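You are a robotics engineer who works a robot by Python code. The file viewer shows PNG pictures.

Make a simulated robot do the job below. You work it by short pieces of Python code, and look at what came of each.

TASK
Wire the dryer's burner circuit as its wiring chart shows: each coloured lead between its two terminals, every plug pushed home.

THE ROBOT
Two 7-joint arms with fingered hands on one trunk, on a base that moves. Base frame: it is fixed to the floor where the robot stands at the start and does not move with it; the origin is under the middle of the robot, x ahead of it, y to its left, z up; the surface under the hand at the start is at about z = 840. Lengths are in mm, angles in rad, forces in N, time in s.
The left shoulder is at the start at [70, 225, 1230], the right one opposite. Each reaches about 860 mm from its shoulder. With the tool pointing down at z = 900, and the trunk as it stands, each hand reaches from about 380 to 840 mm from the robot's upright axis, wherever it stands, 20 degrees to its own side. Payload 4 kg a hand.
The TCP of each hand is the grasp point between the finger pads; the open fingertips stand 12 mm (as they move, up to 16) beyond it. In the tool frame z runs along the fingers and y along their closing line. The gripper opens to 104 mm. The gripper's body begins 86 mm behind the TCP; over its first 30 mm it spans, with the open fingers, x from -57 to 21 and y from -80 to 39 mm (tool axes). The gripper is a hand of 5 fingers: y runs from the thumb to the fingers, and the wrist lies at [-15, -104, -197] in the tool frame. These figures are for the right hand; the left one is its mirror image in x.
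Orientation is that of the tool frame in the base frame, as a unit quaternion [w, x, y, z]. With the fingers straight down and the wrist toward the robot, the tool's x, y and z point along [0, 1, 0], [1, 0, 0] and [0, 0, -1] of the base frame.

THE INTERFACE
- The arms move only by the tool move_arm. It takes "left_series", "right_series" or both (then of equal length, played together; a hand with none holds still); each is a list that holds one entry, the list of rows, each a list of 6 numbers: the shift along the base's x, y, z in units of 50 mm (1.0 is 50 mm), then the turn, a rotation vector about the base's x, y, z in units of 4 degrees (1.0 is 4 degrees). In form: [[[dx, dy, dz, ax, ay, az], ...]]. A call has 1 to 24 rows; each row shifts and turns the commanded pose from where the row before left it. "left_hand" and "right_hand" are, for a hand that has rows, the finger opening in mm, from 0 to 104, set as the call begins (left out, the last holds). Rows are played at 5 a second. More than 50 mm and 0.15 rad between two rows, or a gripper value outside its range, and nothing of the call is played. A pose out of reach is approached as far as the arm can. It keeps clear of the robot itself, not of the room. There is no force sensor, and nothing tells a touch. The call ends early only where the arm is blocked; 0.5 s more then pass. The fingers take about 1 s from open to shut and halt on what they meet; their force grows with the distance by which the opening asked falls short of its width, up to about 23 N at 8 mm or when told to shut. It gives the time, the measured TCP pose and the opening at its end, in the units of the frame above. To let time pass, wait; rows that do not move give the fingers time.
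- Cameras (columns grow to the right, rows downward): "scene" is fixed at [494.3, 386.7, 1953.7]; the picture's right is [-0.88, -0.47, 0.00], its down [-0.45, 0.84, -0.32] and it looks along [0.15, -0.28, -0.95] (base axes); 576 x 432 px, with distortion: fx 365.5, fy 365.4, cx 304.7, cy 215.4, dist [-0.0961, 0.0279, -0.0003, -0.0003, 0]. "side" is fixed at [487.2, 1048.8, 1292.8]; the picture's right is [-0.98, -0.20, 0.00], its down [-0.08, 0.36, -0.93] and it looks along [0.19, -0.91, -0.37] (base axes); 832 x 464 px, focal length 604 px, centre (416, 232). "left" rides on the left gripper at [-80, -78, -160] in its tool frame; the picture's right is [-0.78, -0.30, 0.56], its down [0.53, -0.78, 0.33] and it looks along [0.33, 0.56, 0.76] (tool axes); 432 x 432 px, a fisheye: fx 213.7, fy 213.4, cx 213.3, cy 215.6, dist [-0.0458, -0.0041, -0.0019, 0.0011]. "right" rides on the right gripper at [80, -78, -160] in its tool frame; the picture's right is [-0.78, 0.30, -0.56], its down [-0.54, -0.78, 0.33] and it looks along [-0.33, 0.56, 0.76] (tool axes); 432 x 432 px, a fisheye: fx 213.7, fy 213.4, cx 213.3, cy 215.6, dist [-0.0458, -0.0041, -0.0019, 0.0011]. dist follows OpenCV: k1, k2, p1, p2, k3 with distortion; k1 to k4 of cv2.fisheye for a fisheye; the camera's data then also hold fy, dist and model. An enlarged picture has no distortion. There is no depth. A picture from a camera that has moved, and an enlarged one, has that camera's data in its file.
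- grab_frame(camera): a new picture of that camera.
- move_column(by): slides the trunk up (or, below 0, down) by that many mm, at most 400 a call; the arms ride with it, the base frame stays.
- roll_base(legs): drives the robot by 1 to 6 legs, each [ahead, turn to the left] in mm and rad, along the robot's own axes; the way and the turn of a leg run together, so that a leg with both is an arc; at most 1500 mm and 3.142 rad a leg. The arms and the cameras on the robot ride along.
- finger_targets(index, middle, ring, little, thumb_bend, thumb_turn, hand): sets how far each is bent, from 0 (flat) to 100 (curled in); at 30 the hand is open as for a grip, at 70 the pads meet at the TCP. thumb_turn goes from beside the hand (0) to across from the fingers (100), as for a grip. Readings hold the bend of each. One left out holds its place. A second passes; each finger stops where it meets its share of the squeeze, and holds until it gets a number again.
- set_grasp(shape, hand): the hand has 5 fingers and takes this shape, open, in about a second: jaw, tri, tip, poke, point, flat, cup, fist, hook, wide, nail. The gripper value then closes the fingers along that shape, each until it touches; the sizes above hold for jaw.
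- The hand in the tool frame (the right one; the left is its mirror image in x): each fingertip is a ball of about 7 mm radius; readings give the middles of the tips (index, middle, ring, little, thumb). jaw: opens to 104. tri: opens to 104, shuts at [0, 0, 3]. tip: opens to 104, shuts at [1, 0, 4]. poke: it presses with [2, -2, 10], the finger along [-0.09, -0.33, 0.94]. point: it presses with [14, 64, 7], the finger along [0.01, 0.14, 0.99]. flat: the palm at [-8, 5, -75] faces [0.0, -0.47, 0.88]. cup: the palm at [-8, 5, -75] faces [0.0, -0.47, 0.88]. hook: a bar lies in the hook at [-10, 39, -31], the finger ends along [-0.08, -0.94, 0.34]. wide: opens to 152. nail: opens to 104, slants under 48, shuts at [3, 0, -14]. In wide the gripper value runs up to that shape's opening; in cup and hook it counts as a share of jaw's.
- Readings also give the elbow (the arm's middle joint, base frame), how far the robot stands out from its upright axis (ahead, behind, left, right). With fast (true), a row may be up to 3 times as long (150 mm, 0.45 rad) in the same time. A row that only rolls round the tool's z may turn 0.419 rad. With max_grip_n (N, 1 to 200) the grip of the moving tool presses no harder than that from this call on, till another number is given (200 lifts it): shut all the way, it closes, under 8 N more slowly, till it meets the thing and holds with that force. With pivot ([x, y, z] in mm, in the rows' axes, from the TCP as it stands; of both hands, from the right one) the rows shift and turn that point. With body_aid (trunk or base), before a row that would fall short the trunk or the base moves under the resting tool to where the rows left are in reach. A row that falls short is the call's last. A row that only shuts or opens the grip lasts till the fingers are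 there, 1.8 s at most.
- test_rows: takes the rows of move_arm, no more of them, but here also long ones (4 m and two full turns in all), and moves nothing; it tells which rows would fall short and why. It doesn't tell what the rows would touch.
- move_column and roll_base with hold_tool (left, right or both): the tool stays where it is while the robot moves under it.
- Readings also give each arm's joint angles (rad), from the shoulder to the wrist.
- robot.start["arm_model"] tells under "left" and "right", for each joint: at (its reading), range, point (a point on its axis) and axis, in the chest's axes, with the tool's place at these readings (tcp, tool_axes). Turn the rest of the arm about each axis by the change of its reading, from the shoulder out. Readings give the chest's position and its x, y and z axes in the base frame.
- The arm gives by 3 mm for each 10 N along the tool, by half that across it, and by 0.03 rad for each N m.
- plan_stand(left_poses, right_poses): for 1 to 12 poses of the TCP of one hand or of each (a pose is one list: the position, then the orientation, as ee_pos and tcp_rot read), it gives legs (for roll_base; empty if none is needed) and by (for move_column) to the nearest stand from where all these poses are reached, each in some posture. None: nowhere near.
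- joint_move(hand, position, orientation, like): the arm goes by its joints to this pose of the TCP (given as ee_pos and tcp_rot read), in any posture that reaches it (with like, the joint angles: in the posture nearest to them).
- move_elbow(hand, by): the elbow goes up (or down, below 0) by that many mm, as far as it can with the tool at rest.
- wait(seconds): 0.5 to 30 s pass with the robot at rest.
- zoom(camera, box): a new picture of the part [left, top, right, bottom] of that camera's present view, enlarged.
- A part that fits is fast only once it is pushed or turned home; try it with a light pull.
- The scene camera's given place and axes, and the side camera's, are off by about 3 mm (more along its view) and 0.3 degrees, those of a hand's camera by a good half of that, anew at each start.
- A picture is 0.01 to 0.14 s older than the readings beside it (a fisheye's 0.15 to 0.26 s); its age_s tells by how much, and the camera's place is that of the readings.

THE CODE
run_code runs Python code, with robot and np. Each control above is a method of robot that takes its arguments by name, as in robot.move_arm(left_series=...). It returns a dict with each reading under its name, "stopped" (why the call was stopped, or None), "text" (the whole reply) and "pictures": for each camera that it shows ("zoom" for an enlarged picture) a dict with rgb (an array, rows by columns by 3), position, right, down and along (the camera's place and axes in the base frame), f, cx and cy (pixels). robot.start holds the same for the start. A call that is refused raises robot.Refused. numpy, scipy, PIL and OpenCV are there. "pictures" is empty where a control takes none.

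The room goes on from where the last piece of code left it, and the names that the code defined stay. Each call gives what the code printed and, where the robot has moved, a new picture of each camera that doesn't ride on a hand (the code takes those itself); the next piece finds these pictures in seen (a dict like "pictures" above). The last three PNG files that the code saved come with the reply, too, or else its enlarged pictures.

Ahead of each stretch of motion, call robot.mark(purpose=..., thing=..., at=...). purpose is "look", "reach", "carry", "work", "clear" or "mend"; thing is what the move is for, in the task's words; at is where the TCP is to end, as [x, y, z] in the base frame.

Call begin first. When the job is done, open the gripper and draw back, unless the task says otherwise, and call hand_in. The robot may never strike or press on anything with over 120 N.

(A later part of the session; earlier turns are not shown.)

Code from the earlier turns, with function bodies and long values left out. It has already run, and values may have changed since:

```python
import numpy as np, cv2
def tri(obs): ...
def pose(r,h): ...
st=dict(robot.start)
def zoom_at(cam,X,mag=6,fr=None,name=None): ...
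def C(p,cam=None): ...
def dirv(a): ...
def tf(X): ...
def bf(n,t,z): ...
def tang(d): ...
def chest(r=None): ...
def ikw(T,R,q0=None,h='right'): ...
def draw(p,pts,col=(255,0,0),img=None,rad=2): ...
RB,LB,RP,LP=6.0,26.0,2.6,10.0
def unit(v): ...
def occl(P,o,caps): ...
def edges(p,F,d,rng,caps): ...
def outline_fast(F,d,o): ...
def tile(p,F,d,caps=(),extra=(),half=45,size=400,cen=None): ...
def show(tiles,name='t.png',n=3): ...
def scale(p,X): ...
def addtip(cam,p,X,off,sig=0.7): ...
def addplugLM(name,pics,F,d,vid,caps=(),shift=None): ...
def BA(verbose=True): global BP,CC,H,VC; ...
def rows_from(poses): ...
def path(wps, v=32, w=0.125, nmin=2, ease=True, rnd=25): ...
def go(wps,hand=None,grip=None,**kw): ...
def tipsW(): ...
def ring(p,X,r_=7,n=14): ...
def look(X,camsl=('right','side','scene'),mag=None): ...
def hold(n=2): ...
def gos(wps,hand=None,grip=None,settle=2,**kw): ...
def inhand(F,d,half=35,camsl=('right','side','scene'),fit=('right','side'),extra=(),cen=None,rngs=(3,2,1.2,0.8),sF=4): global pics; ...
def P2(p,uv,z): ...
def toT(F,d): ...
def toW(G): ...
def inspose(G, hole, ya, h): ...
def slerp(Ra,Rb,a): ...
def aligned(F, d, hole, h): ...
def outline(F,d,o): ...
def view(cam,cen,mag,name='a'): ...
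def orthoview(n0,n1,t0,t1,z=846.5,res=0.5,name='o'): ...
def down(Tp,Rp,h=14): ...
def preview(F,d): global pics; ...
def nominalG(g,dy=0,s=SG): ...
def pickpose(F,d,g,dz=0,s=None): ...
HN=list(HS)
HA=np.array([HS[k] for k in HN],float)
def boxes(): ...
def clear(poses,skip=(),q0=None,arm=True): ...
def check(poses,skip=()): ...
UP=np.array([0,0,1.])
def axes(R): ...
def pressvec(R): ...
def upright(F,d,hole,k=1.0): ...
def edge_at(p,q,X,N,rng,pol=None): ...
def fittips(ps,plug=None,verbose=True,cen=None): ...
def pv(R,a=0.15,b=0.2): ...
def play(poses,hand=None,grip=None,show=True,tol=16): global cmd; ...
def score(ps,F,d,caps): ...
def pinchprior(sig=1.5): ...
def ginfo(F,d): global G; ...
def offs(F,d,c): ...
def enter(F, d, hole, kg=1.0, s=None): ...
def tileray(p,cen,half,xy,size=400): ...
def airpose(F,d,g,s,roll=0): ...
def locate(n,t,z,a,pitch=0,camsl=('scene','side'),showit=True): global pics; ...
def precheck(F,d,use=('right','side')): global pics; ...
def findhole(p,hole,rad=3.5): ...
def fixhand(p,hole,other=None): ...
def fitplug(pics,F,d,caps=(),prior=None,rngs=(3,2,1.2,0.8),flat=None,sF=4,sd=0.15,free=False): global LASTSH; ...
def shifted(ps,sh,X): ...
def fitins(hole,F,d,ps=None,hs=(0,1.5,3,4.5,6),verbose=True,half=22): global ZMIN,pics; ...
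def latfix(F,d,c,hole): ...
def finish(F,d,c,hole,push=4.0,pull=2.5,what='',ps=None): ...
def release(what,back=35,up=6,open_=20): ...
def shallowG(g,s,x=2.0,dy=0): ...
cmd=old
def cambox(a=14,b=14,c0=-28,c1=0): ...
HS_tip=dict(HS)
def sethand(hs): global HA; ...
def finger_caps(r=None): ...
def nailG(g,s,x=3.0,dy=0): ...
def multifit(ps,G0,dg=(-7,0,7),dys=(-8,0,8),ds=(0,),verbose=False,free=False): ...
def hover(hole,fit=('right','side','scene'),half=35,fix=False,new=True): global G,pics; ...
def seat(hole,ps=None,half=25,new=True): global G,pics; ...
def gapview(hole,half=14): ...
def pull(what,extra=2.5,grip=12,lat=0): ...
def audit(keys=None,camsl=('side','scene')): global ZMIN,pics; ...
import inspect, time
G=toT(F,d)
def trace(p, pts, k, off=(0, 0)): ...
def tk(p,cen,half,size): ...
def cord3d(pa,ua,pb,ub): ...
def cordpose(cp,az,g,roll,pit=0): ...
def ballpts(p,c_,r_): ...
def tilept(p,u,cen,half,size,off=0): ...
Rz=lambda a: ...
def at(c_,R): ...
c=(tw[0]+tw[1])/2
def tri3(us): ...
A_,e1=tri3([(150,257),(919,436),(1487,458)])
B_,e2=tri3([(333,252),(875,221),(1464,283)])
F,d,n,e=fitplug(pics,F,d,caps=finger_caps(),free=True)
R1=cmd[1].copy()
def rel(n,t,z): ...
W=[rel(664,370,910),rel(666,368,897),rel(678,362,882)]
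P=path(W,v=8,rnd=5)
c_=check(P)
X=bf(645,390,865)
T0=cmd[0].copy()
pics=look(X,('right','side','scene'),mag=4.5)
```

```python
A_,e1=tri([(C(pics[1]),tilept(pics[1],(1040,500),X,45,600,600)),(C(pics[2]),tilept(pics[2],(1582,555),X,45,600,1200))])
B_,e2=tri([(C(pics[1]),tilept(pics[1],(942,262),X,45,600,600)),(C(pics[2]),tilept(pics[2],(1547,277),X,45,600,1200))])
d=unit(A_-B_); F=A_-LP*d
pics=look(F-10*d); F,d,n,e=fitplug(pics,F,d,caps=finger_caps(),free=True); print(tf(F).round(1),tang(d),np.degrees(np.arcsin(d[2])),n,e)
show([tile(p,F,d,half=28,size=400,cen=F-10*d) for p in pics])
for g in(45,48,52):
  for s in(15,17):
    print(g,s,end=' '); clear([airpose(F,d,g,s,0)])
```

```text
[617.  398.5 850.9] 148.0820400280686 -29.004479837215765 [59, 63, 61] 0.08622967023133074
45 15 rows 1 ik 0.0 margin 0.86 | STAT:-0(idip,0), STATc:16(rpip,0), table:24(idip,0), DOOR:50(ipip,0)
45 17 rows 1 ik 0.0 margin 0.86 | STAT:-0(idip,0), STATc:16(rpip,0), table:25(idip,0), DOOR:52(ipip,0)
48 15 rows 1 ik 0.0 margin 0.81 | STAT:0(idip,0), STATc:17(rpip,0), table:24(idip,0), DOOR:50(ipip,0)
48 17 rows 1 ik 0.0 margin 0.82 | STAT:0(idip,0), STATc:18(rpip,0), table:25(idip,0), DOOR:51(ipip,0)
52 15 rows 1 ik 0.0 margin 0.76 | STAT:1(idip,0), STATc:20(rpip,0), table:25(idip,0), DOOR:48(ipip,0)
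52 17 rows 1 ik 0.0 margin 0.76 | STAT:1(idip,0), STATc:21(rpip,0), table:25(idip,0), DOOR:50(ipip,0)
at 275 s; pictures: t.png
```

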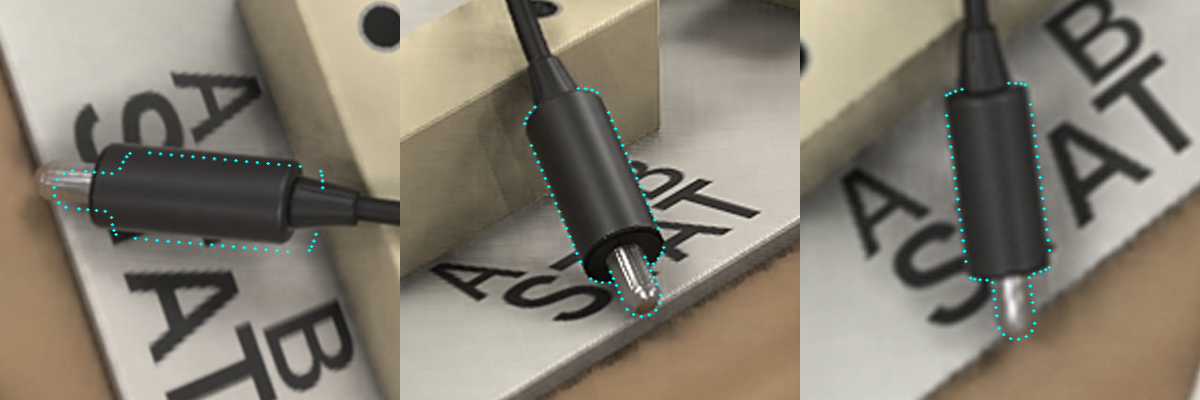

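```python
def opened(hs,o):
    h=dict(hs)
    for k,f in(('itip',1),('idip',.85),('ipip',.5),('ttip',-1),('tip',-.8),('tmcp',-.45)):
        x,y,z,r_=h[k]; h[k]=(x,y+f*o,z,r_)
    return h
sethand(opened(HS_tip,6))
for g in(46,50):
  for s in(14,16):
    for roll in(-8,-14,-18):
        print(g,s,roll,end=' '); clear([airpose(F,d,g,s,roll)])
sethand(HS_tip)
```

```text
46 14 -8 rows 1 ik 0.0 margin 0.89 | STAT:2(idip,0), STATc:20(rpip,0), table:22(tip,0), DOOR:48(idip,0)
46 14 -14 rows 1 ik 0.0 margin 0.94 | STAT:5(itip,0), table:19(tip,0), STATc:23(rpip,0), VALVE:49(tmcp,0)
46 14 -18 rows 1 ik 0.0 margin 0.97 | STAT:5(itip,0), table:18(tip,0), STATc:25(rpip,0), VALVE:46(tmcp,0)
46 16 -8 rows 1 ik 0.0 margin 0.89 | STAT:2(itip,0), STATc:21(rpip,0), table:23(tip,0), DOOR:49(idip,0)
46 16 -14 rows 1 ik 0.0 margin 0.94 | STAT:3(itip,0), table:20(tip,0), STATc:24(rpip,0), VALVE:48(tmcp,0)
46 16 -18 rows 1 ik 0.0 margin 0.97 | STAT:4(itip,0), table:19(tip,0), STATc:25(rpip,0), VALVE:45(tmcp,0)
50 14 -8 rows 1 ik 0.0 margin 0.83 | STAT:3(idip,0), table:22(tip,0), STATc:22(rpip,0), DOOR:48(idip,0)
50 14 -14 rows 1 ik 0.0 margin 0.88 | STAT:5(itip,0), table:20(tip,0), STATc:25(rpip,0), DOOR:49(idip,0)
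50 14 -18 rows 1 ik 0.0 margin 0.92 | STAT:5(itip,0), table:18(tip,0), STATc:27(rpip,0), VALVE:49(tmcp,0)
50 16 -8 rows 1 ik 0.0 margin 0.84 | STAT:2(itip,0), table:23(tip,0), STATc:23(rpip,0), DOOR:49(idip,0)
50 16 -14 rows 1 ik 0.0 margin 0.88 | STAT:3(itip,0), table:20(tip,0), STATc:26(rpip,0), DOOR:50(idip,0)
50 16 -18 rows 1 ik 0.0 margin 0.92 | STAT:4(itip,0), table:19(tip,0), STATc:28(rpip,0), VALVE:48(tmcp,0)
at 275 s; pictures: none, as the robot has not moved
```

```python
Tp,Rp=airpose(F,d,47,15.5,-14); dt=Rp.T@d; outw=Rp@np.array([-dt[2],0,dt[0]]); bias=-(dirv(0)*1.4+dirv(90)*0.4+UP*1.4)
sethand(opened(HS_tip,7))
P=path([(Tp-outw*26+dirv(-30)*8,slerp(cmd[1],Rp,.85)),(Tp-outw*12+bias,Rp),(Tp-outw*1+bias,Rp)],v=14,w=.1,rnd=8); c_=check(P); sethand(HS_tip); assert c_>1
robot.mark(purpose='reach',thing='second plug of the black lead',at=list(Tp))
play(P+[P[-1]]*2); time.sleep(.6)
F,d,c=precheck(F,d,use=('right','side','scene'))
```

```text
rows 8 ik 0.0 margin 0.62 | STAT:5(itip,7), table:19(tip,7), STATc:23(itip,1), plug SUPPLY_A:45(lpip,0)
t 276.7 TCP [627.6 389.9 860.8] err [ 0.2 -0.1 -0.7] 0.4 tips [-0.1, 17.7, 3.6] [0.4, -19.2, 3.0] q [-0.2  0.8 -0.   1.6  1.6 -1.  -1. ]
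plug [617.9 397.5 850.4] 148.7 -29.5 [60, 55, 58] 0.12
tip shift [ 0.9 -2.3  0.4] [-0.3 -0. ] edges 80
outward 0.8 y 3.0 s 15.3
at 277 s; pictures: scene, side, t.png
```

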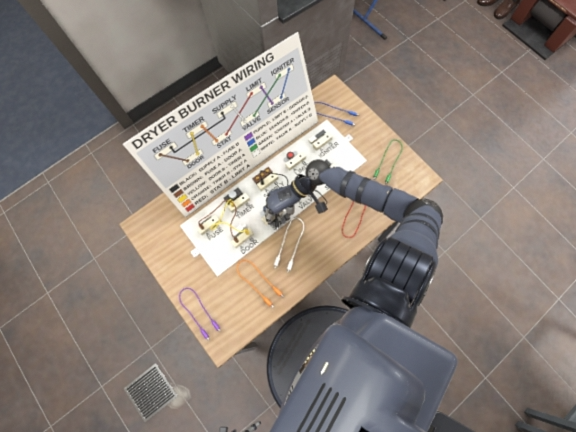

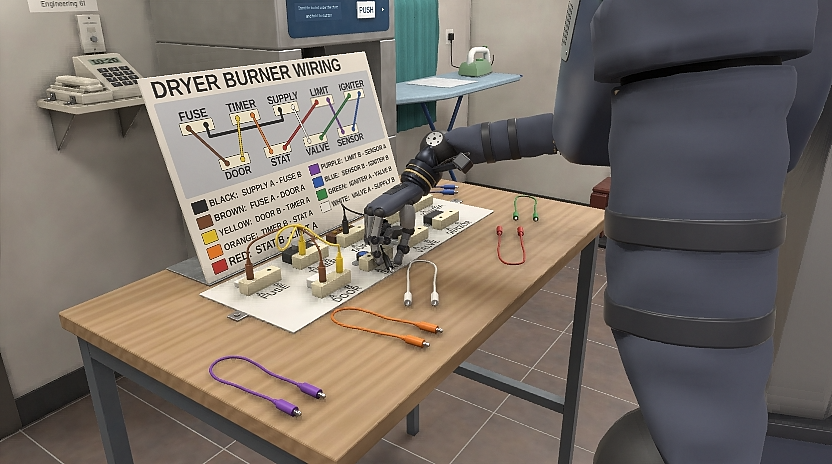

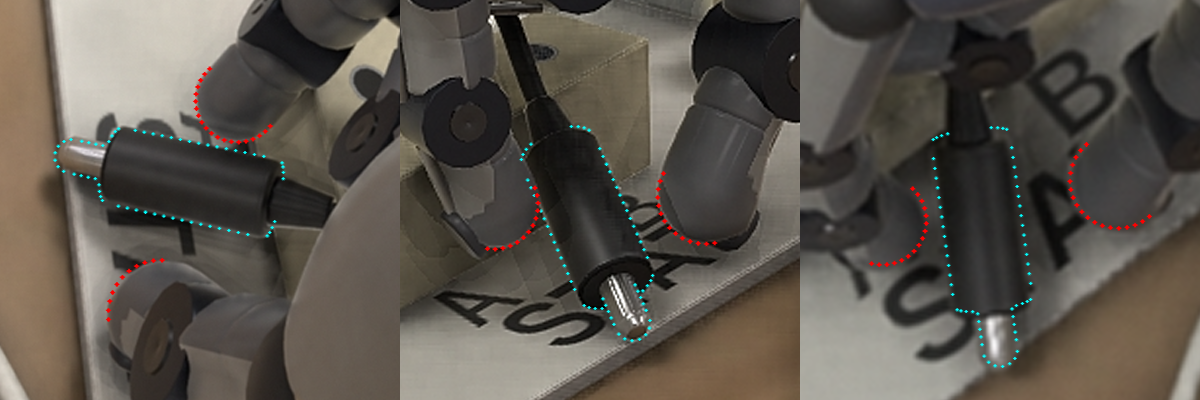

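```python
Tg=cmd[0]+Rp[:,1]*2.6+outw*1.0-d*0.6
play([(Tg,Rp)]*2); play(hold(4),hand=0,grip=7)
robot.mark(purpose='carry',thing='second plug of the black lead to FUSE B',at=list(H['FUSE_B']+UP*25))
P=[(Tg+UP*z-dirv(0)*z*.1,Rp) for z in(4,12,24,32,32,32)]
play(P); time.sleep(.6)
F,d=toW(nominalG(47,0,16)); pics=look(F-8*d)
F,d=multifit(pics,nominalG(47,0,16),free=True); ginfo(F,d)
c=fittips(shifted(pics,LASTSH,F),(F,d)); offs(F,d,c)
```

```text
t 277.3 TCP [630.5 390.5 860.5] err [ 1.1 -1.5 -1. ] 0.4 tips [0.4, 16.8, 4.9] [0.4, -19.2, 3.0] q [-0.2  0.8 -0.   1.6  1.6 -1.  -1. ]
t 279.3 TCP [630.3 392.5 861.1] err [ 0.8  0.5 -0.4] 0.4 tips [1.5, 10.2, 3.8] [-0.1, -11.9, 2.8] q [-0.2  0.8 -0.   1.6  1.6 -1.  -1. ]
t 280.6 TCP [625.4 391.9 894.2] err [-0.9 -0.1  0.7] 0.4 tips [1.5, 10.2, 3.8] [-0.1, -11.9, 2.8] q [-0.2  0.8  0.   1.7  1.6 -1.  -0.9]
score 75 gamma 49.5 dy -0.5 s 15.5 outward -1.5 tip dist 22.1
tip shift [ 0.2 -0.6 -0.4] [ 0.4 -0.8] edges 39
outward -1.9 y 0.2 s 15.8
at 281 s; pictures: scene, side, t.png
```

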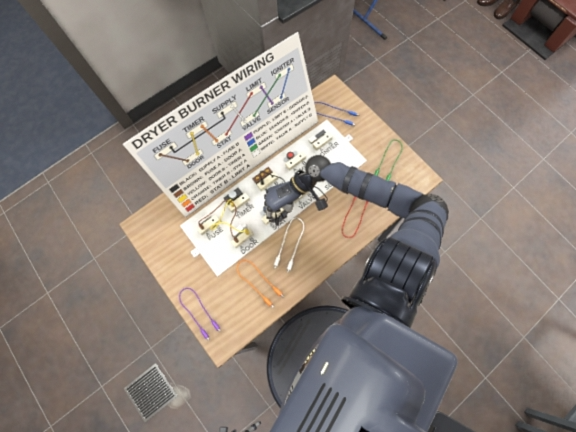

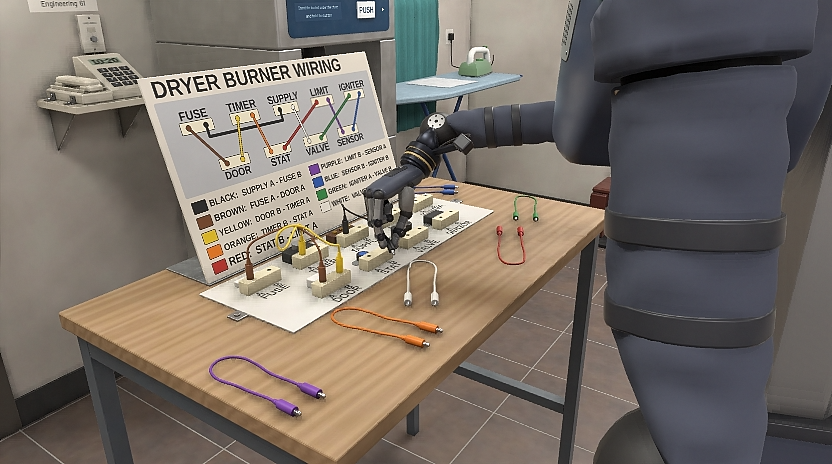

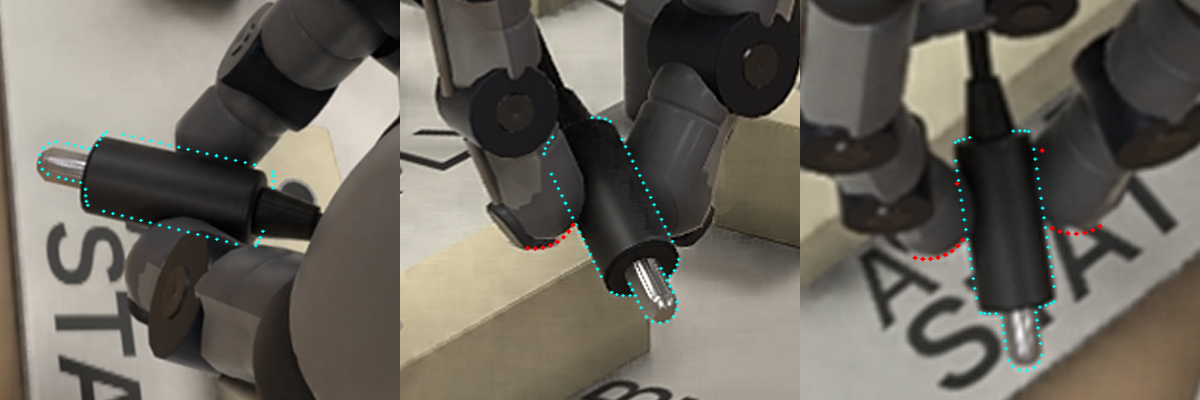

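```python
hole=H['FUSE_B']
for ya in(70,75,80,85,90,95):
    print(ya,end=' '); clear([inspose(G,hole,ya,-LP)],skip=['FUSE'])
X=bf(725,515,905); ps=[zoom_at('side',X,mag=5),zoom_at('scene',X,mag=6)]
show([tile(p,None,None,extra=[hole+UP*z for z in range(0,80,10)],half=90,size=800,cen=X) for p in ps])
```

```text
70 rows 1 ik 0.0 margin 0.78 | plug FUSE_A:1(mpip,0), FUSEc:17(itip,0), plug DOOR_A:23(tb,0), DOORc:42(tmcp,0)
75 rows 1 ik 0.0 margin 0.81 | plug FUSE_A:1(mpip,0), FUSEc:17(itip,0), plug DOOR_A:24(tb,0), plug DOOR_B:38(tb,0)
80 rows 1 ik 0.0 margin 0.84 | plug FUSE_A:2(mpip,0), FUSEc:17(itip,0), plug DOOR_A:24(tb2,0), plug DOOR_B:36(tb,0)
85 rows 1 ik 0.0 margin 0.85 | plug FUSE_A:4(mpip,0), FUSEc:18(itip,0), plug DOOR_A:25(tb2,0), plug DOOR_B:34(tb,0)
90 rows 1 ik 0.0 margin 0.87 | plug FUSE_A:6(mpip,0), FUSEc:19(itip,0), plug DOOR_A:26(tb2,0), plug DOOR_B:32(tb2,0)
95 rows 1 ik 0.0 margin 0.89 | plug FUSE_A:8(idip,0), FUSEc:18(ttip,0), plug DOOR_A:29(tb2,0), plug DOOR_B:31(tb2,0)
at 281 s; pictures: t.png
```

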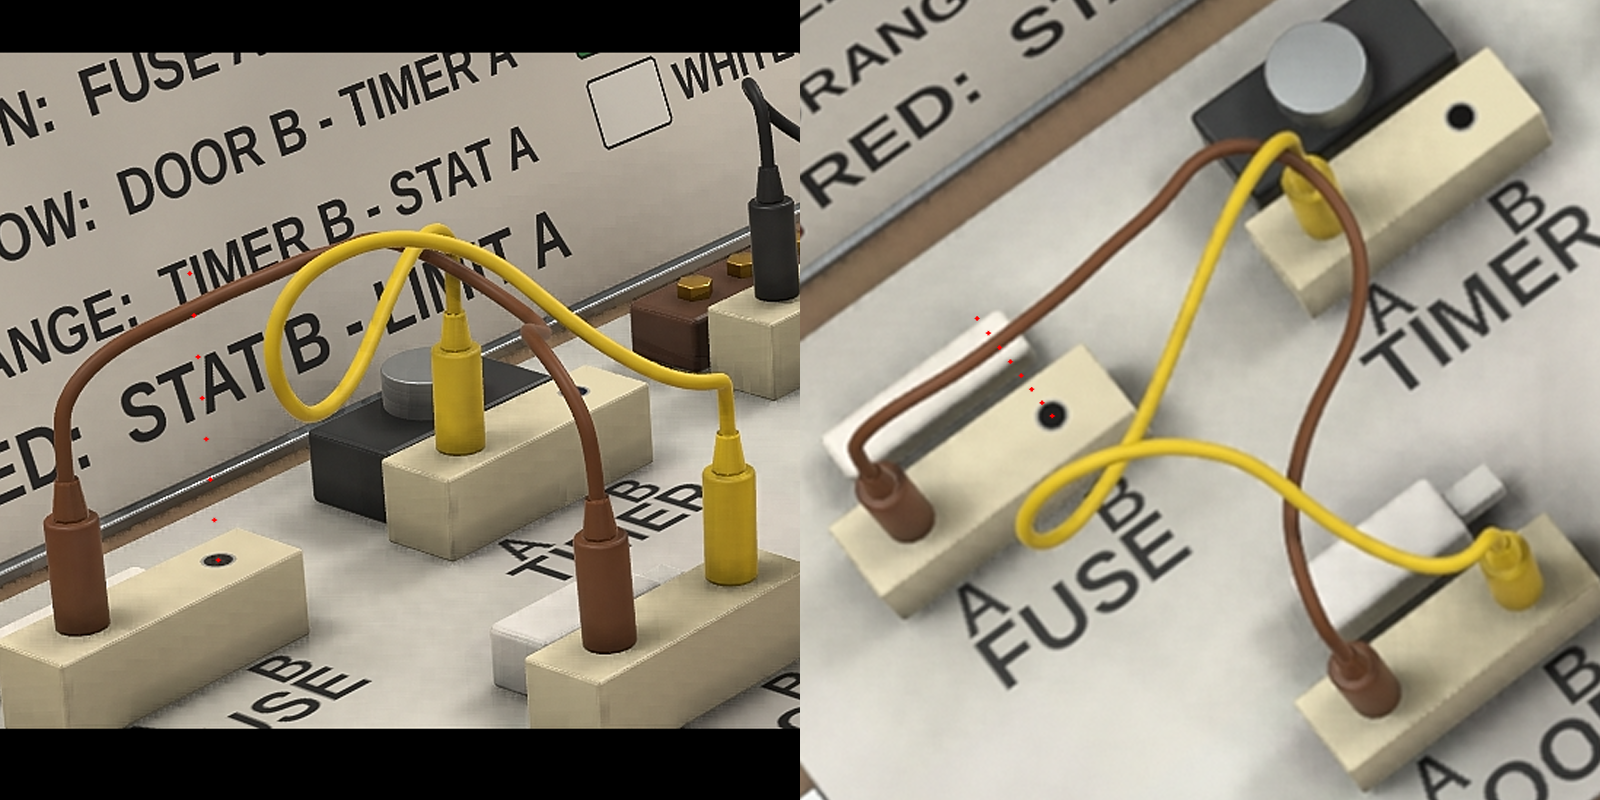

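```python
ks,kc=tk(ps[0],X,90,800),tk(ps[1],X,90,800)
def pr(a,b): 
    Y,e=tri([(C(ps[0]),trace(ps[0],[a],ks)[0]),(C(ps[1]),trace(ps[1],[b],kc,(800,0))[0])]); return tf(Y).round(),e.sum().round(1)
print('yellow back strand')
_=cord3d(ps[0],trace(ps[0],[(410,262),(385,315),(355,380),(315,413)],ks),ps[1],trace(ps[1],[(1290,138),(1245,180),(1205,270),(1165,370),(1120,465),(1080,520),(1045,543),(1027,525)],kc,(800,0)))
print('yellow front')
_=cord3d(ps[0],trace(ps[0],[(285,395),(272,340),(290,285),(340,250),(400,238),(470,255),(550,310),(650,372)],ks),ps[1],trace(ps[1],[(1045,543),(1027,525),(1040,490),(1100,458),(1180,446),(1250,470),(1330,520),(1400,557),(1460,563)],kc,(800,0)))
print('brown')
_=cord3d(ps[0],trace(ps[0],[(95,365),(140,335),(200,305),(280,270),(350,245)],ks),ps[1],trace(ps[1],[(860,440),(900,400),(1000,340),(1100,260),(1190,170),(1240,145),(1310,175)],kc,(800,0)))
```

```text
yellow back strand
[747.7 486.8 924.3] 0.0
[738.4 504.7 919.2] 0.04
[727.8 525.4 912.9] 0.07
[715.5 549.2 916.4] 0.02
yellow front
[724.2 549.4 918.6] 0.04
[712.8 561.5 938.2] 0.76
[708.2 559.7 951.3] 0.0
[709.2 543.7 953.9] 0.16
[703.4 531.5 954. ] 0.28
[694.  520.7 948.6] 0.1
[679.4 512.3 936.3] 0.09
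[660.4 502.2 922.5] 0.23
brown
[757.9 572.1 925.7] 0.08
[756.8 560.  928.9] 0.03
[754.3 544.3 931.3] 0.24
[755.1 519.6 931.3] 0.19
[760.6 492.7 927.6] 0.19
at 281 s; pictures: none, as the robot has not moved
```

```python
Th,Rh=inspose(G,hole,88,10); R0=cmd[1].copy(); print(tf(Th))
W=[(bf(650,410,940),slerp(R0,Rh,.3)),(bf(700,455,978),slerp(R0,Rh,.72)),(bf(732,510,982),slerp(R0,Rh,.97)),(bf(738,547,965),Rh),(bf(740,549,915),Rh),(Th,Rh)]
P=path(W,v=24,w=0.11,rnd=16); c_=check(P); assert c_>3
robot.mark(purpose='carry',thing='second plug of the black lead to FUSE B',at=list(Th))
r=play(P[:9]); ft=np.array(r['right_fingertips']); assert ft[0][1]-ft[4][1]>19
play(P[9:]+[P[-1]]*2); time.sleep(.6)
F,d=hover(hole,fit=('right','side'))
```

```text
[758.21 543.84 905.56]
rows 17 ik 0.0 margin 0.46 | plug FUSE_A:8(idip,16), STAT:28(itip,0), FUSE:29(ttip,16), FUSEc:36(itip,16)
t 283.0 TCP [709.3 470.5 978.9] err [ 1.1  1.5 -0.1] 0.2 tips [1.5, 10.2, 3.8] [0.9, -11.3, 3.4] q [-0.1  0.8 -0.2  2.   0.8 -0.8 -0.9]
t 285.3 TCP [758.9 542.9 906.5] err [ 0.7 -0.9  0.9] 0.3 tips [1.5, 10.2, 3.8] [0.9, -11.3, 3.4] q [ 0.1  0.5 -0.4  1.7  0.5 -0.6 -1. ]
score 30 gamma 44.0 dy -0.7 s 14.4 outward -2.0 tip dist 21.5
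tip-hole [ 2.4 -0.2 11.4] tilt [-5.5  0.3]
at 285 s; pictures: scene, side, t.png
```

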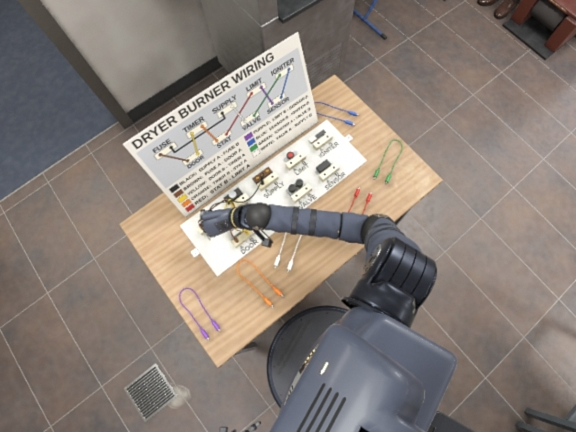

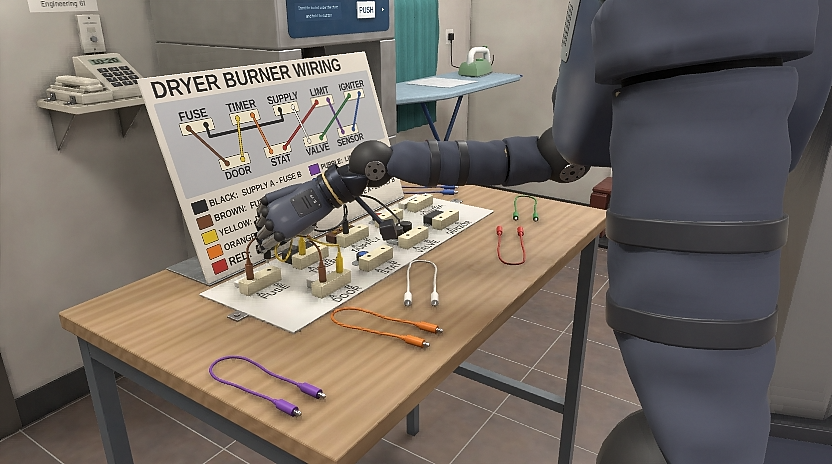

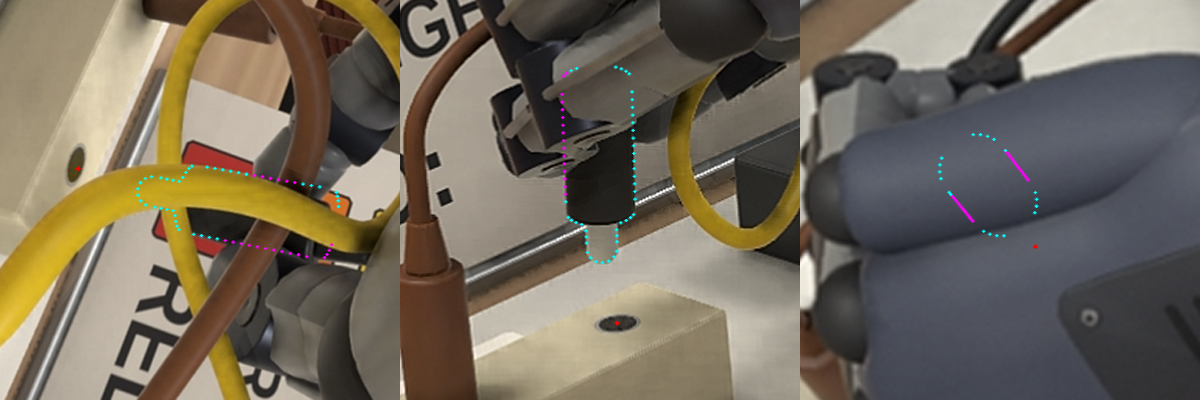

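```python
gam=lambda im:np.clip(255*(im/255.)**0.65,0,255).astype(np.uint8)
show([gam(tile(p,None,None,half=22,size=700,cen=F-2*d)) for p in pics[:2]]+[gam(tile(p,F,d,half=22,size=700,cen=F-2*d,extra=[hole+UP*z for z in(0,5,10,15,20)])) for p in pics[:2]],n=2)
```

```text
at 285 s; pictures: t.png
```

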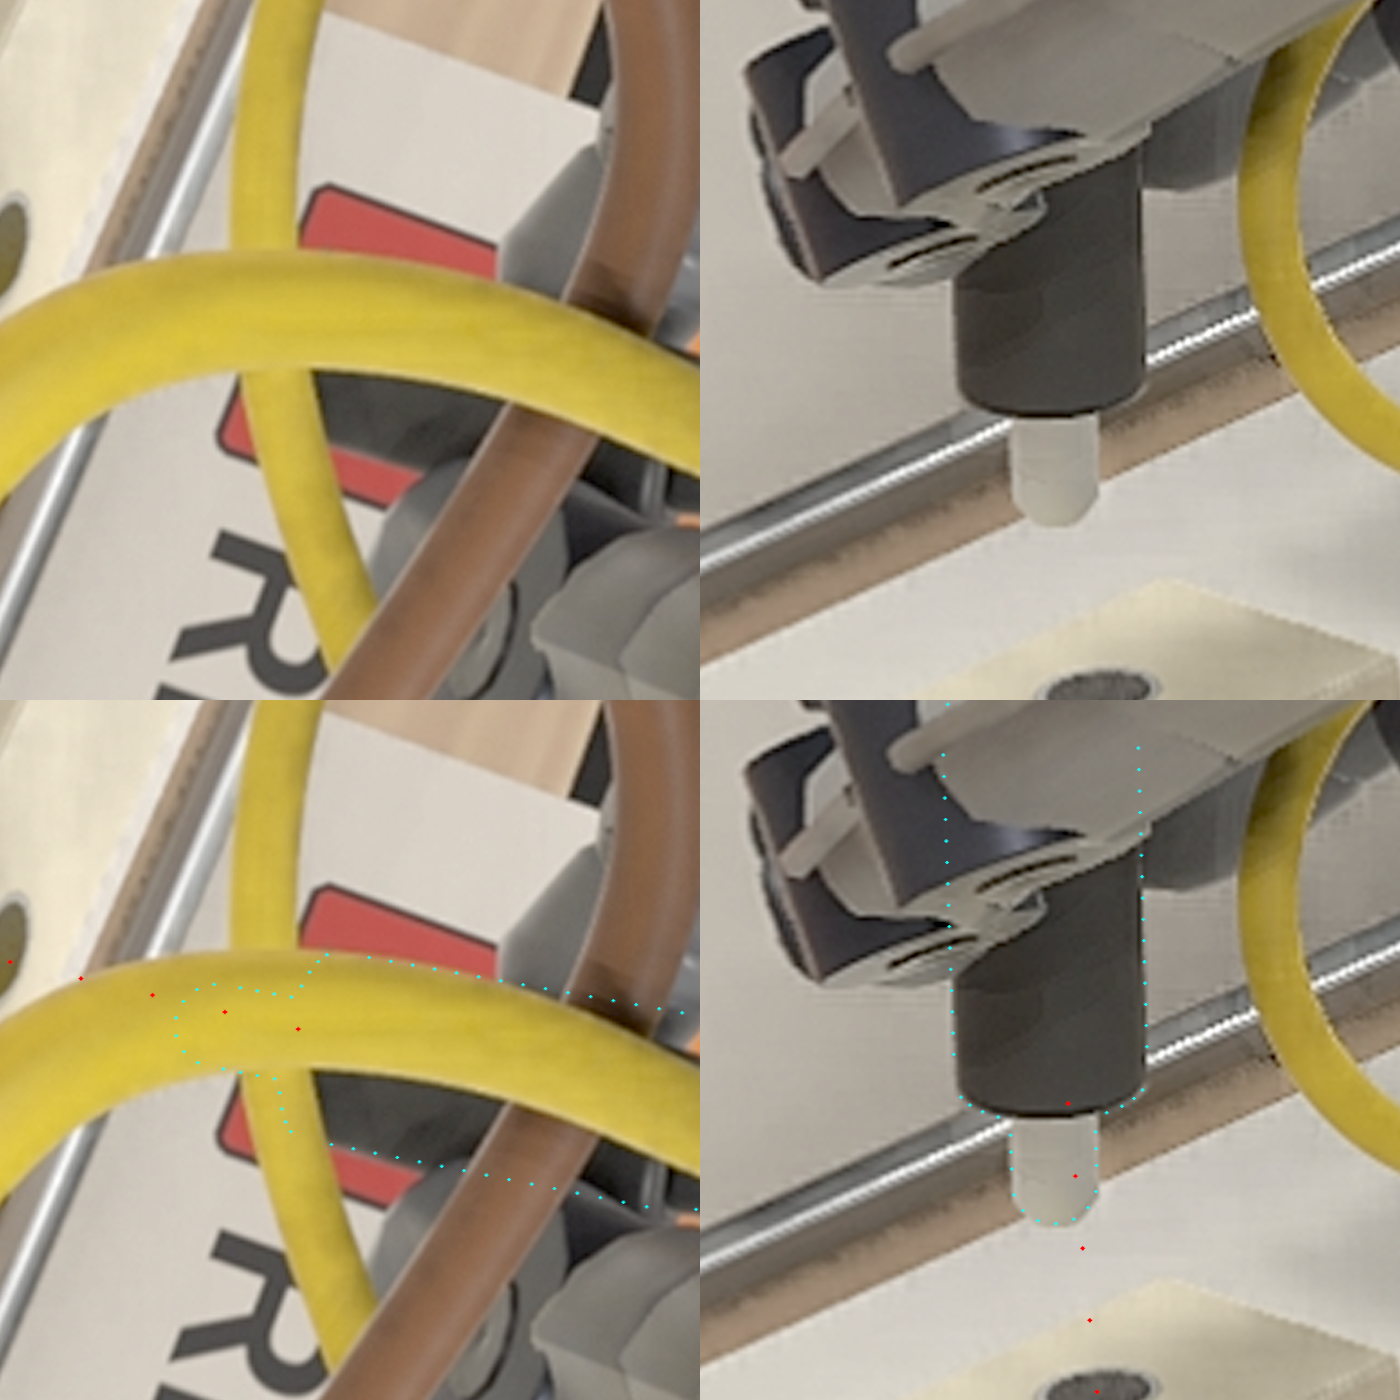

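```python
P,Tc,Ra=enter(F,d,hole,kg=0.9); P2_=P+[(Tc-UP*1.5,Ra),(Tc-UP*3,Ra),(Tc-UP*3,Ra)]; check(P2_,skip=['FUSE'])
robot.mark(purpose='work',thing='push the black plug into FUSE B',at=list(Tc-UP*10))
play(P2_,hand=0,grip=8)
F,d,c=seat(hole)
```

```text
rows 11 ik 0.0 margin 0.81 | plug FUSE_A:5(mpip,9), FUSEc:19(itip,9), plug DOOR_A:34(tb2,9), plug DOOR_B:39(tb,9)
t 287.6 TCP [760.  544.6 890.7] err [1.7 0.7 4.3] 0.5 tips [1.8, 10.3, 4.1] [0.2, -11.0, 3.4] q [ 0.2  0.5 -0.4  1.7  0.6 -0.6 -1. ]
front-hole [0.46 0.12 5.49] tilt(n,t) [4.5 0.8] sh [-2.1 -0.8] scores [(34, 5.5), (33, 5.6), (31, 5.7), (29, 3.4)]
gamma 49.3 dy -1.9 s 14.7 outward -1.6 tip dist 21.3
at 288 s; pictures: scene, side, t.png
```

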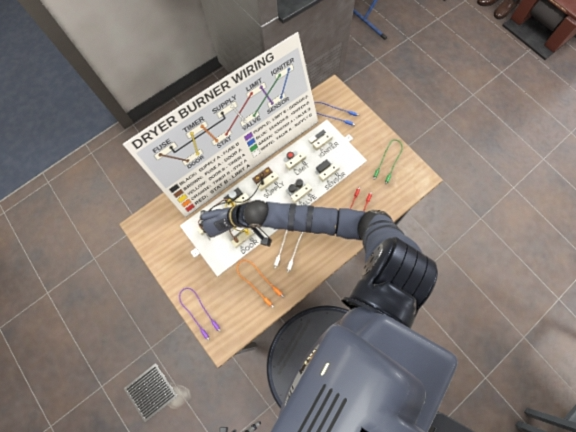

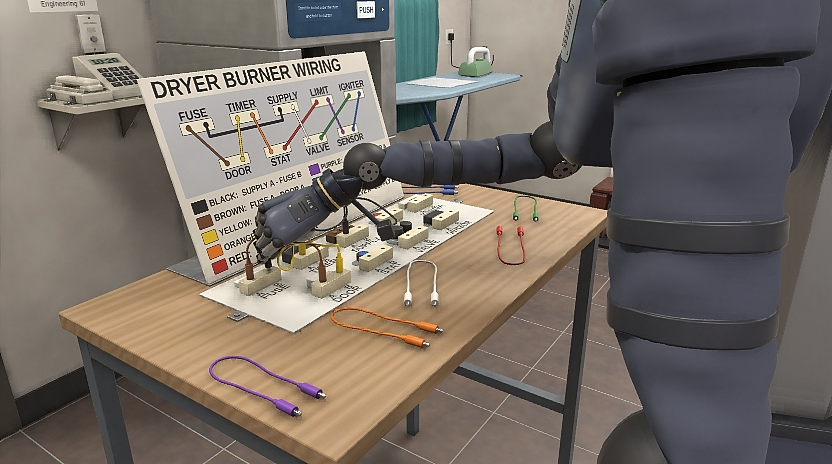

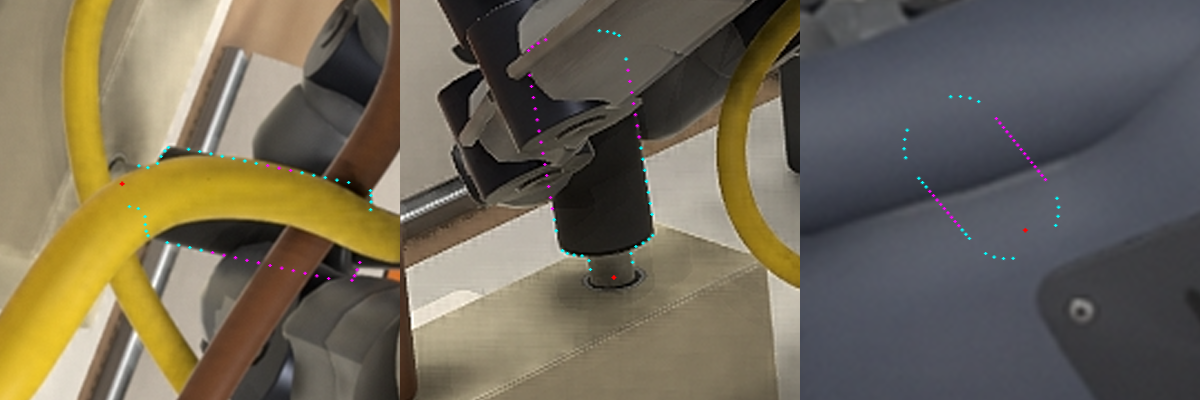

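```python
lf=latfix(F,d,c,hole); print(tf(lf)); T1=cmd[0]+lf; Ra=cmd[1]
play([(T1-lf*.3-UP*.5,Ra),(T1-UP*2,Ra),(T1-UP*4,Ra),(T1-UP*6,Ra),(T1-UP*6,Ra),(T1-UP*6,Ra)],hand=0,grip=14)
F,d,c=seat(hole)
```

```text
[-1.61 -0.32  0.  ]
t 288.9 TCP [758.3 545.5 887.3] err [1.6 2.  6.9] 0.6 tips [1.0, 11.4, 4.5] [-2.8, -10.1, 1.9] q [ 0.2  0.5 -0.4  1.6  0.6 -0.6 -1. ]
front-hole [0.57 0.21 3.68] tilt(n,t) [8.  2.2] sh [-0.3 -0.8] scores [(30, 3.7), (30, 3.7), (30, 3.8), (29, 3.7)]
gamma 52.8 dy -3.5 s 14.9 outward 0.2 tip dist 21.5
at 289 s; pictures: scene, side, t.png
```

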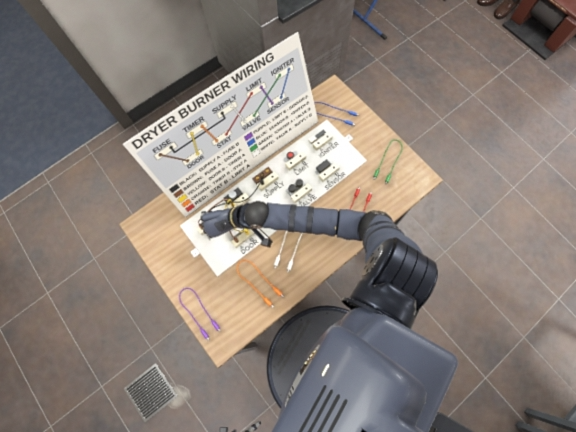

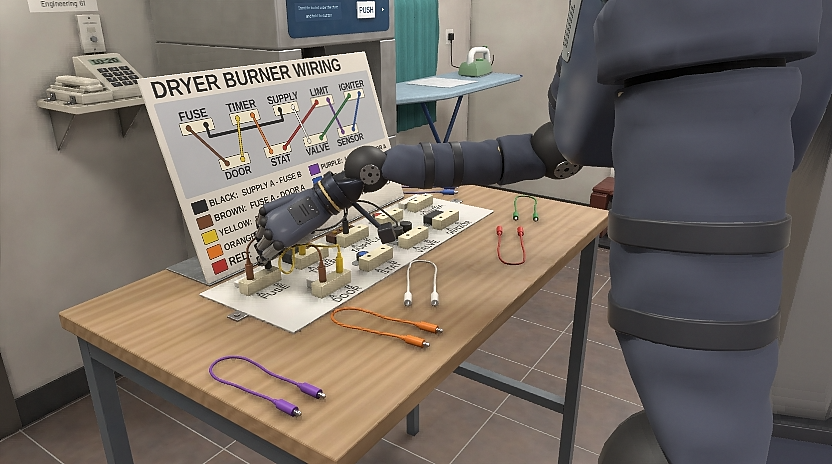

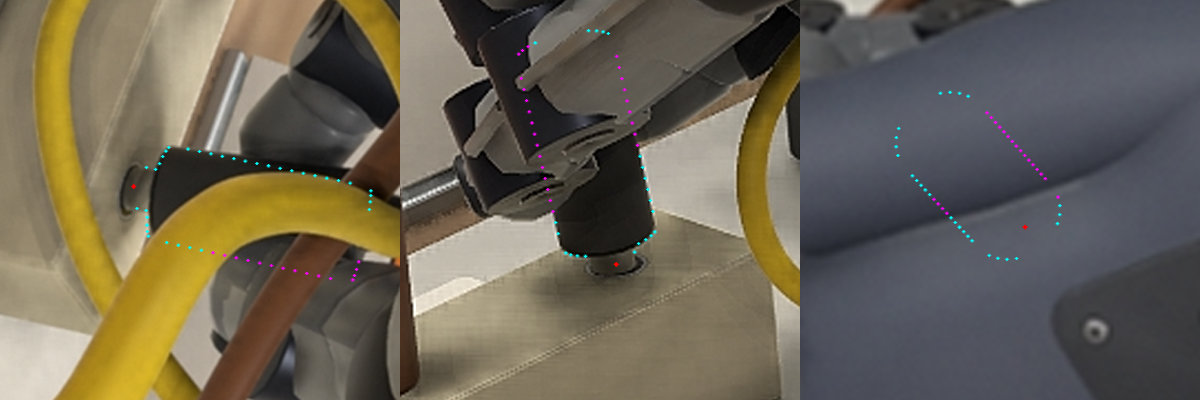

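```python
lf=latfix(F,d,c,hole); print(tf(lf)); T1=cmd[0]+lf*1.35; Ra=cmd[1]
play([(T1-lf*.7+UP*.7,Ra),(T1+UP*.5,Ra),(T1-UP*.7,Ra),(T1-UP*1.5,Ra),(T1-UP*1.5,Ra),(T1-UP*1.5,Ra)],hand=0,grip=15)
F,d,c=seat(hole)
```

```text
[-2.65 -0.78  0.  ]
t 290.2 TCP [755.4 543.9 887. ] err [2.3 1.4 8.1] 0.9 tips [1.0, 11.4, 4.5] [-3.6, -8.8, 2.2] q [ 0.1  0.5 -0.4  1.7  0.6 -0.6 -1. ]
front-hole [-0.34  0.37  3.96] tilt(n,t) [-5.2  5.2] sh [-1.9  0.1] scores [(31, 4.0), (31, 3.9), (30, 3.9), (30, 3.9)]
gamma 39.7 dy -6.3 s 14.3 outward -1.7 tip dist 20.2
at 290 s; pictures: scene, side, t.png
```

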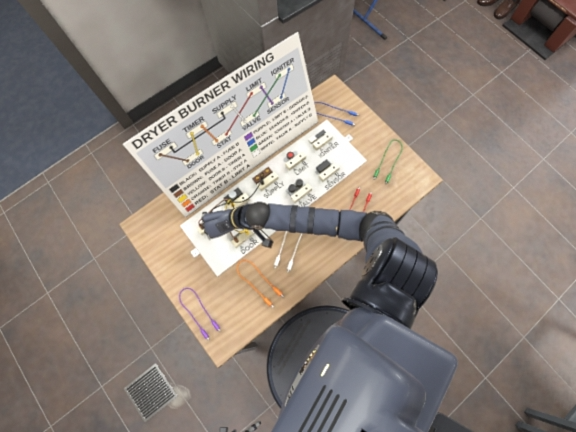

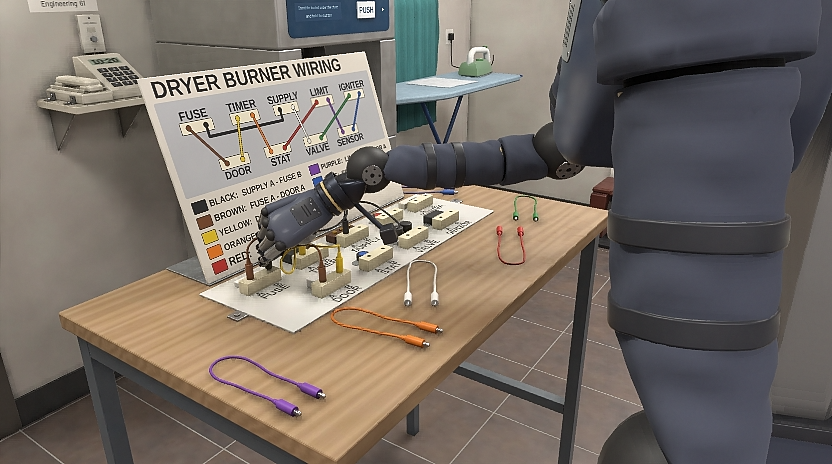

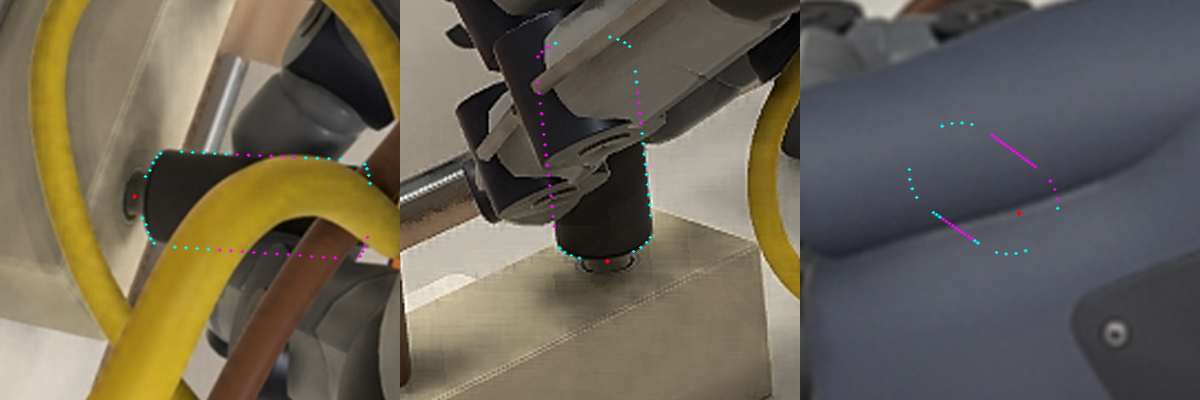

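```python
X=hole+UP*25+dirv(90)*10; ps=look(X,('right','side','scene')); T,R=pose(st,'right')
ex=[T+R@HA[HN.index(k),:3] for k in('idip','ipip','mpip','rpip','lpip')]; print([tf(e).round() for e in ex]); print(st['right_fingertips'])
show([gam(tile(p,None,None,half=50,size=620,cen=X,extra=ex)) for p in ps],'u.png')
```

```text
[array([746., 564., 894.]), array([728., 577., 910.]), array([743., 577., 915.]), array([752., 576., 930.]), array([757., 571., 949.])]
[[1.0, 11.4, 4.5], [-7.4, -1.2, -58.9], [-24.8, -4.2, -65.5], [-36.9, -6.6, -70.3], [-3.6, -8.8, 2.2]]
at 290 s; pictures: u.png
```

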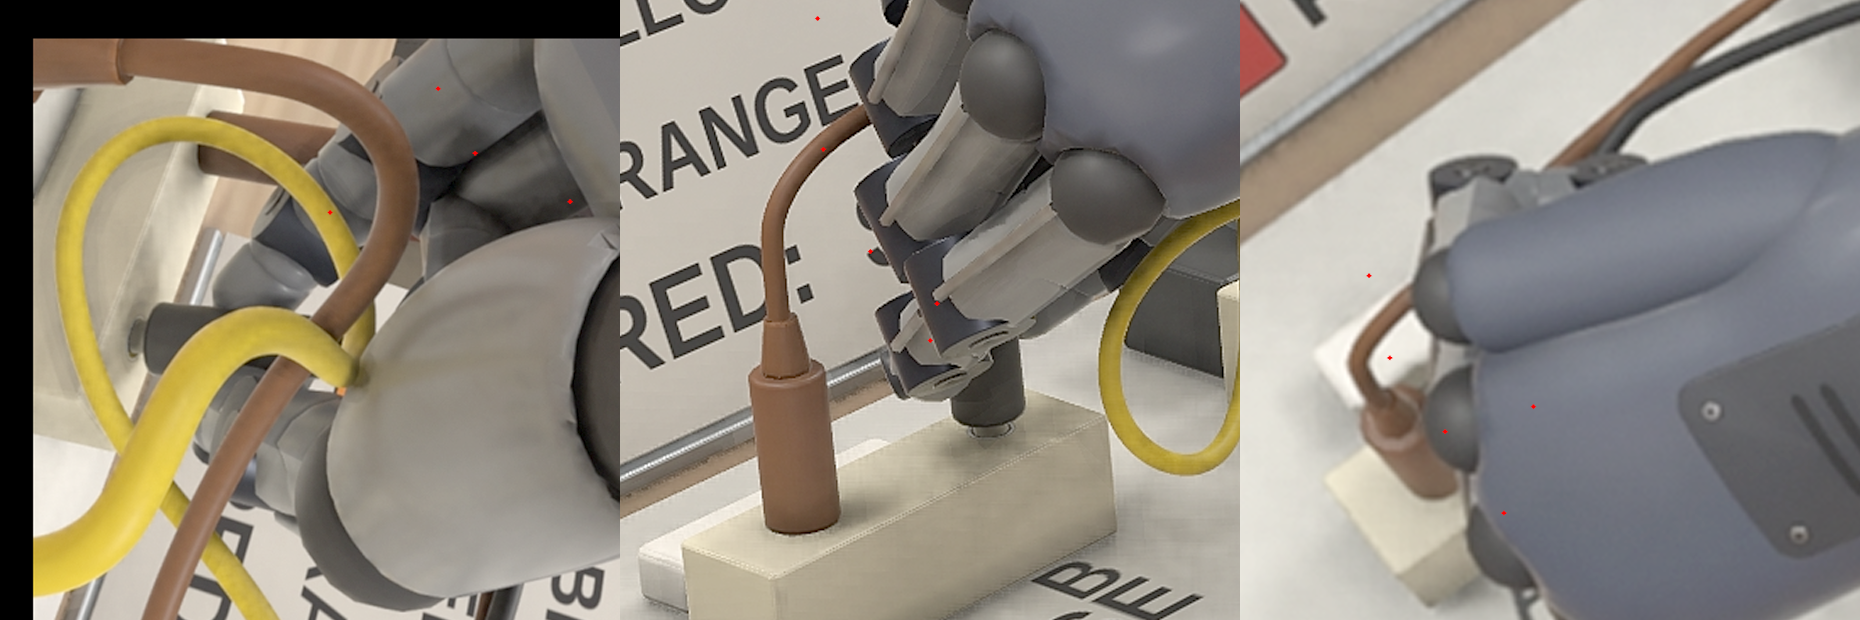

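```python
lf=latfix(F,d,c,hole); print(tf(lf)); T1=cmd[0]+lf*0.95; Ra=cmd[1]
play([(T1-lf*.5+UP*1.5,Ra),(T1+UP*1.5,Ra),(T1+UP*.5,Ra),(T1-UP*.5,Ra),(T1-UP*1,Ra),(T1-UP*1,Ra),(T1-UP*1,Ra)],hand=0,grip=15)
F,d,c=seat(hole)
```

```text
[ 1.64 -1.68  0.  ]
t 291.7 TCP [756.  544.  885.1] err [1.3 3.1 7.2] 0.7 tips [1.0, 11.4, 4.5] [-3.4, -8.7, 2.0] q [ 0.1  0.5 -0.4  1.6  0.6 -0.6 -1. ]
front-hole [-0.15  0.16  1.29] tilt(n,t) [-7.3  6.5] sh [-1.3  0.3] scores [(32, 1.3), (32, 1.3), (31, 1.3), (23, 1.1)]
gamma 37.4 dy -7.3 s 15.0 outward -2.5 tip dist 20.1
at 292 s; pictures: scene, side, t.png
```

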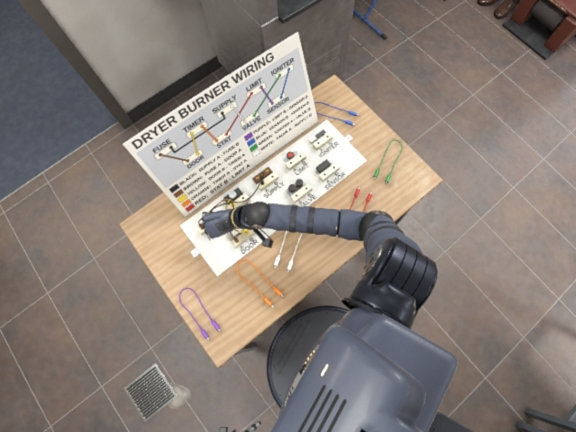

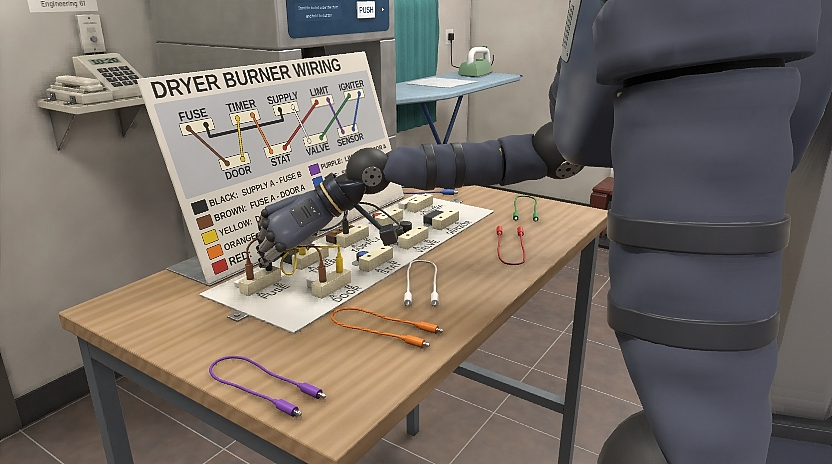

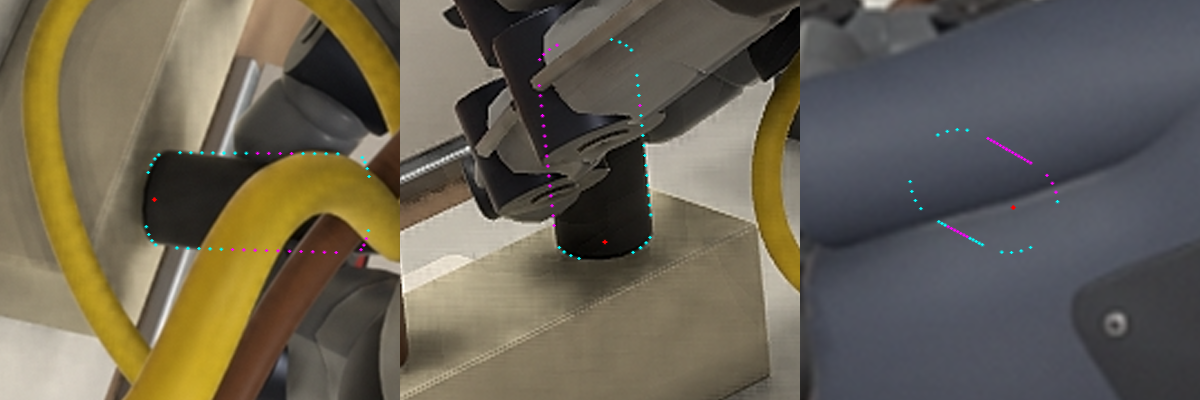

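```python
lf=latfix(F,d,c,hole)*0.4; T1=cmd[0]+lf; Ra=cmd[1]
play([(T1-UP*.7,Ra),(T1-UP*1.7,Ra),(T1-UP*2.4,Ra),(T1-UP*2.4,Ra),(T1-UP*2.4,Ra)],hand=0,grip=17)
F,d,c=seat(hole)
show([gam(tile(p,F,d,half=18,size=600,cen=hole+UP*8)) for p in pics[:2]],'u.png')
```

```text
t 292.8 TCP [757.  542.8 882.7] err [1.4 2.6 7.2] 0.8 tips [1.0, 11.4, 4.5] [-3.4, -8.7, 2.0] q [ 0.1  0.5 -0.4  1.6  0.6 -0.6 -1.1]
front-hole [ 0.02  0.01 -0.22] tilt(n,t) [-0.5  2. ] sh [-0.8 -0.5] scores [(29, -0.2), (29, 0.3), (18, 0.7), (11, 5.4)]
gamma 44.5 dy -3.2 s 14.2 outward -1.5 tip dist 20.1
at 293 s; pictures: scene, side, t.png, u.png
```

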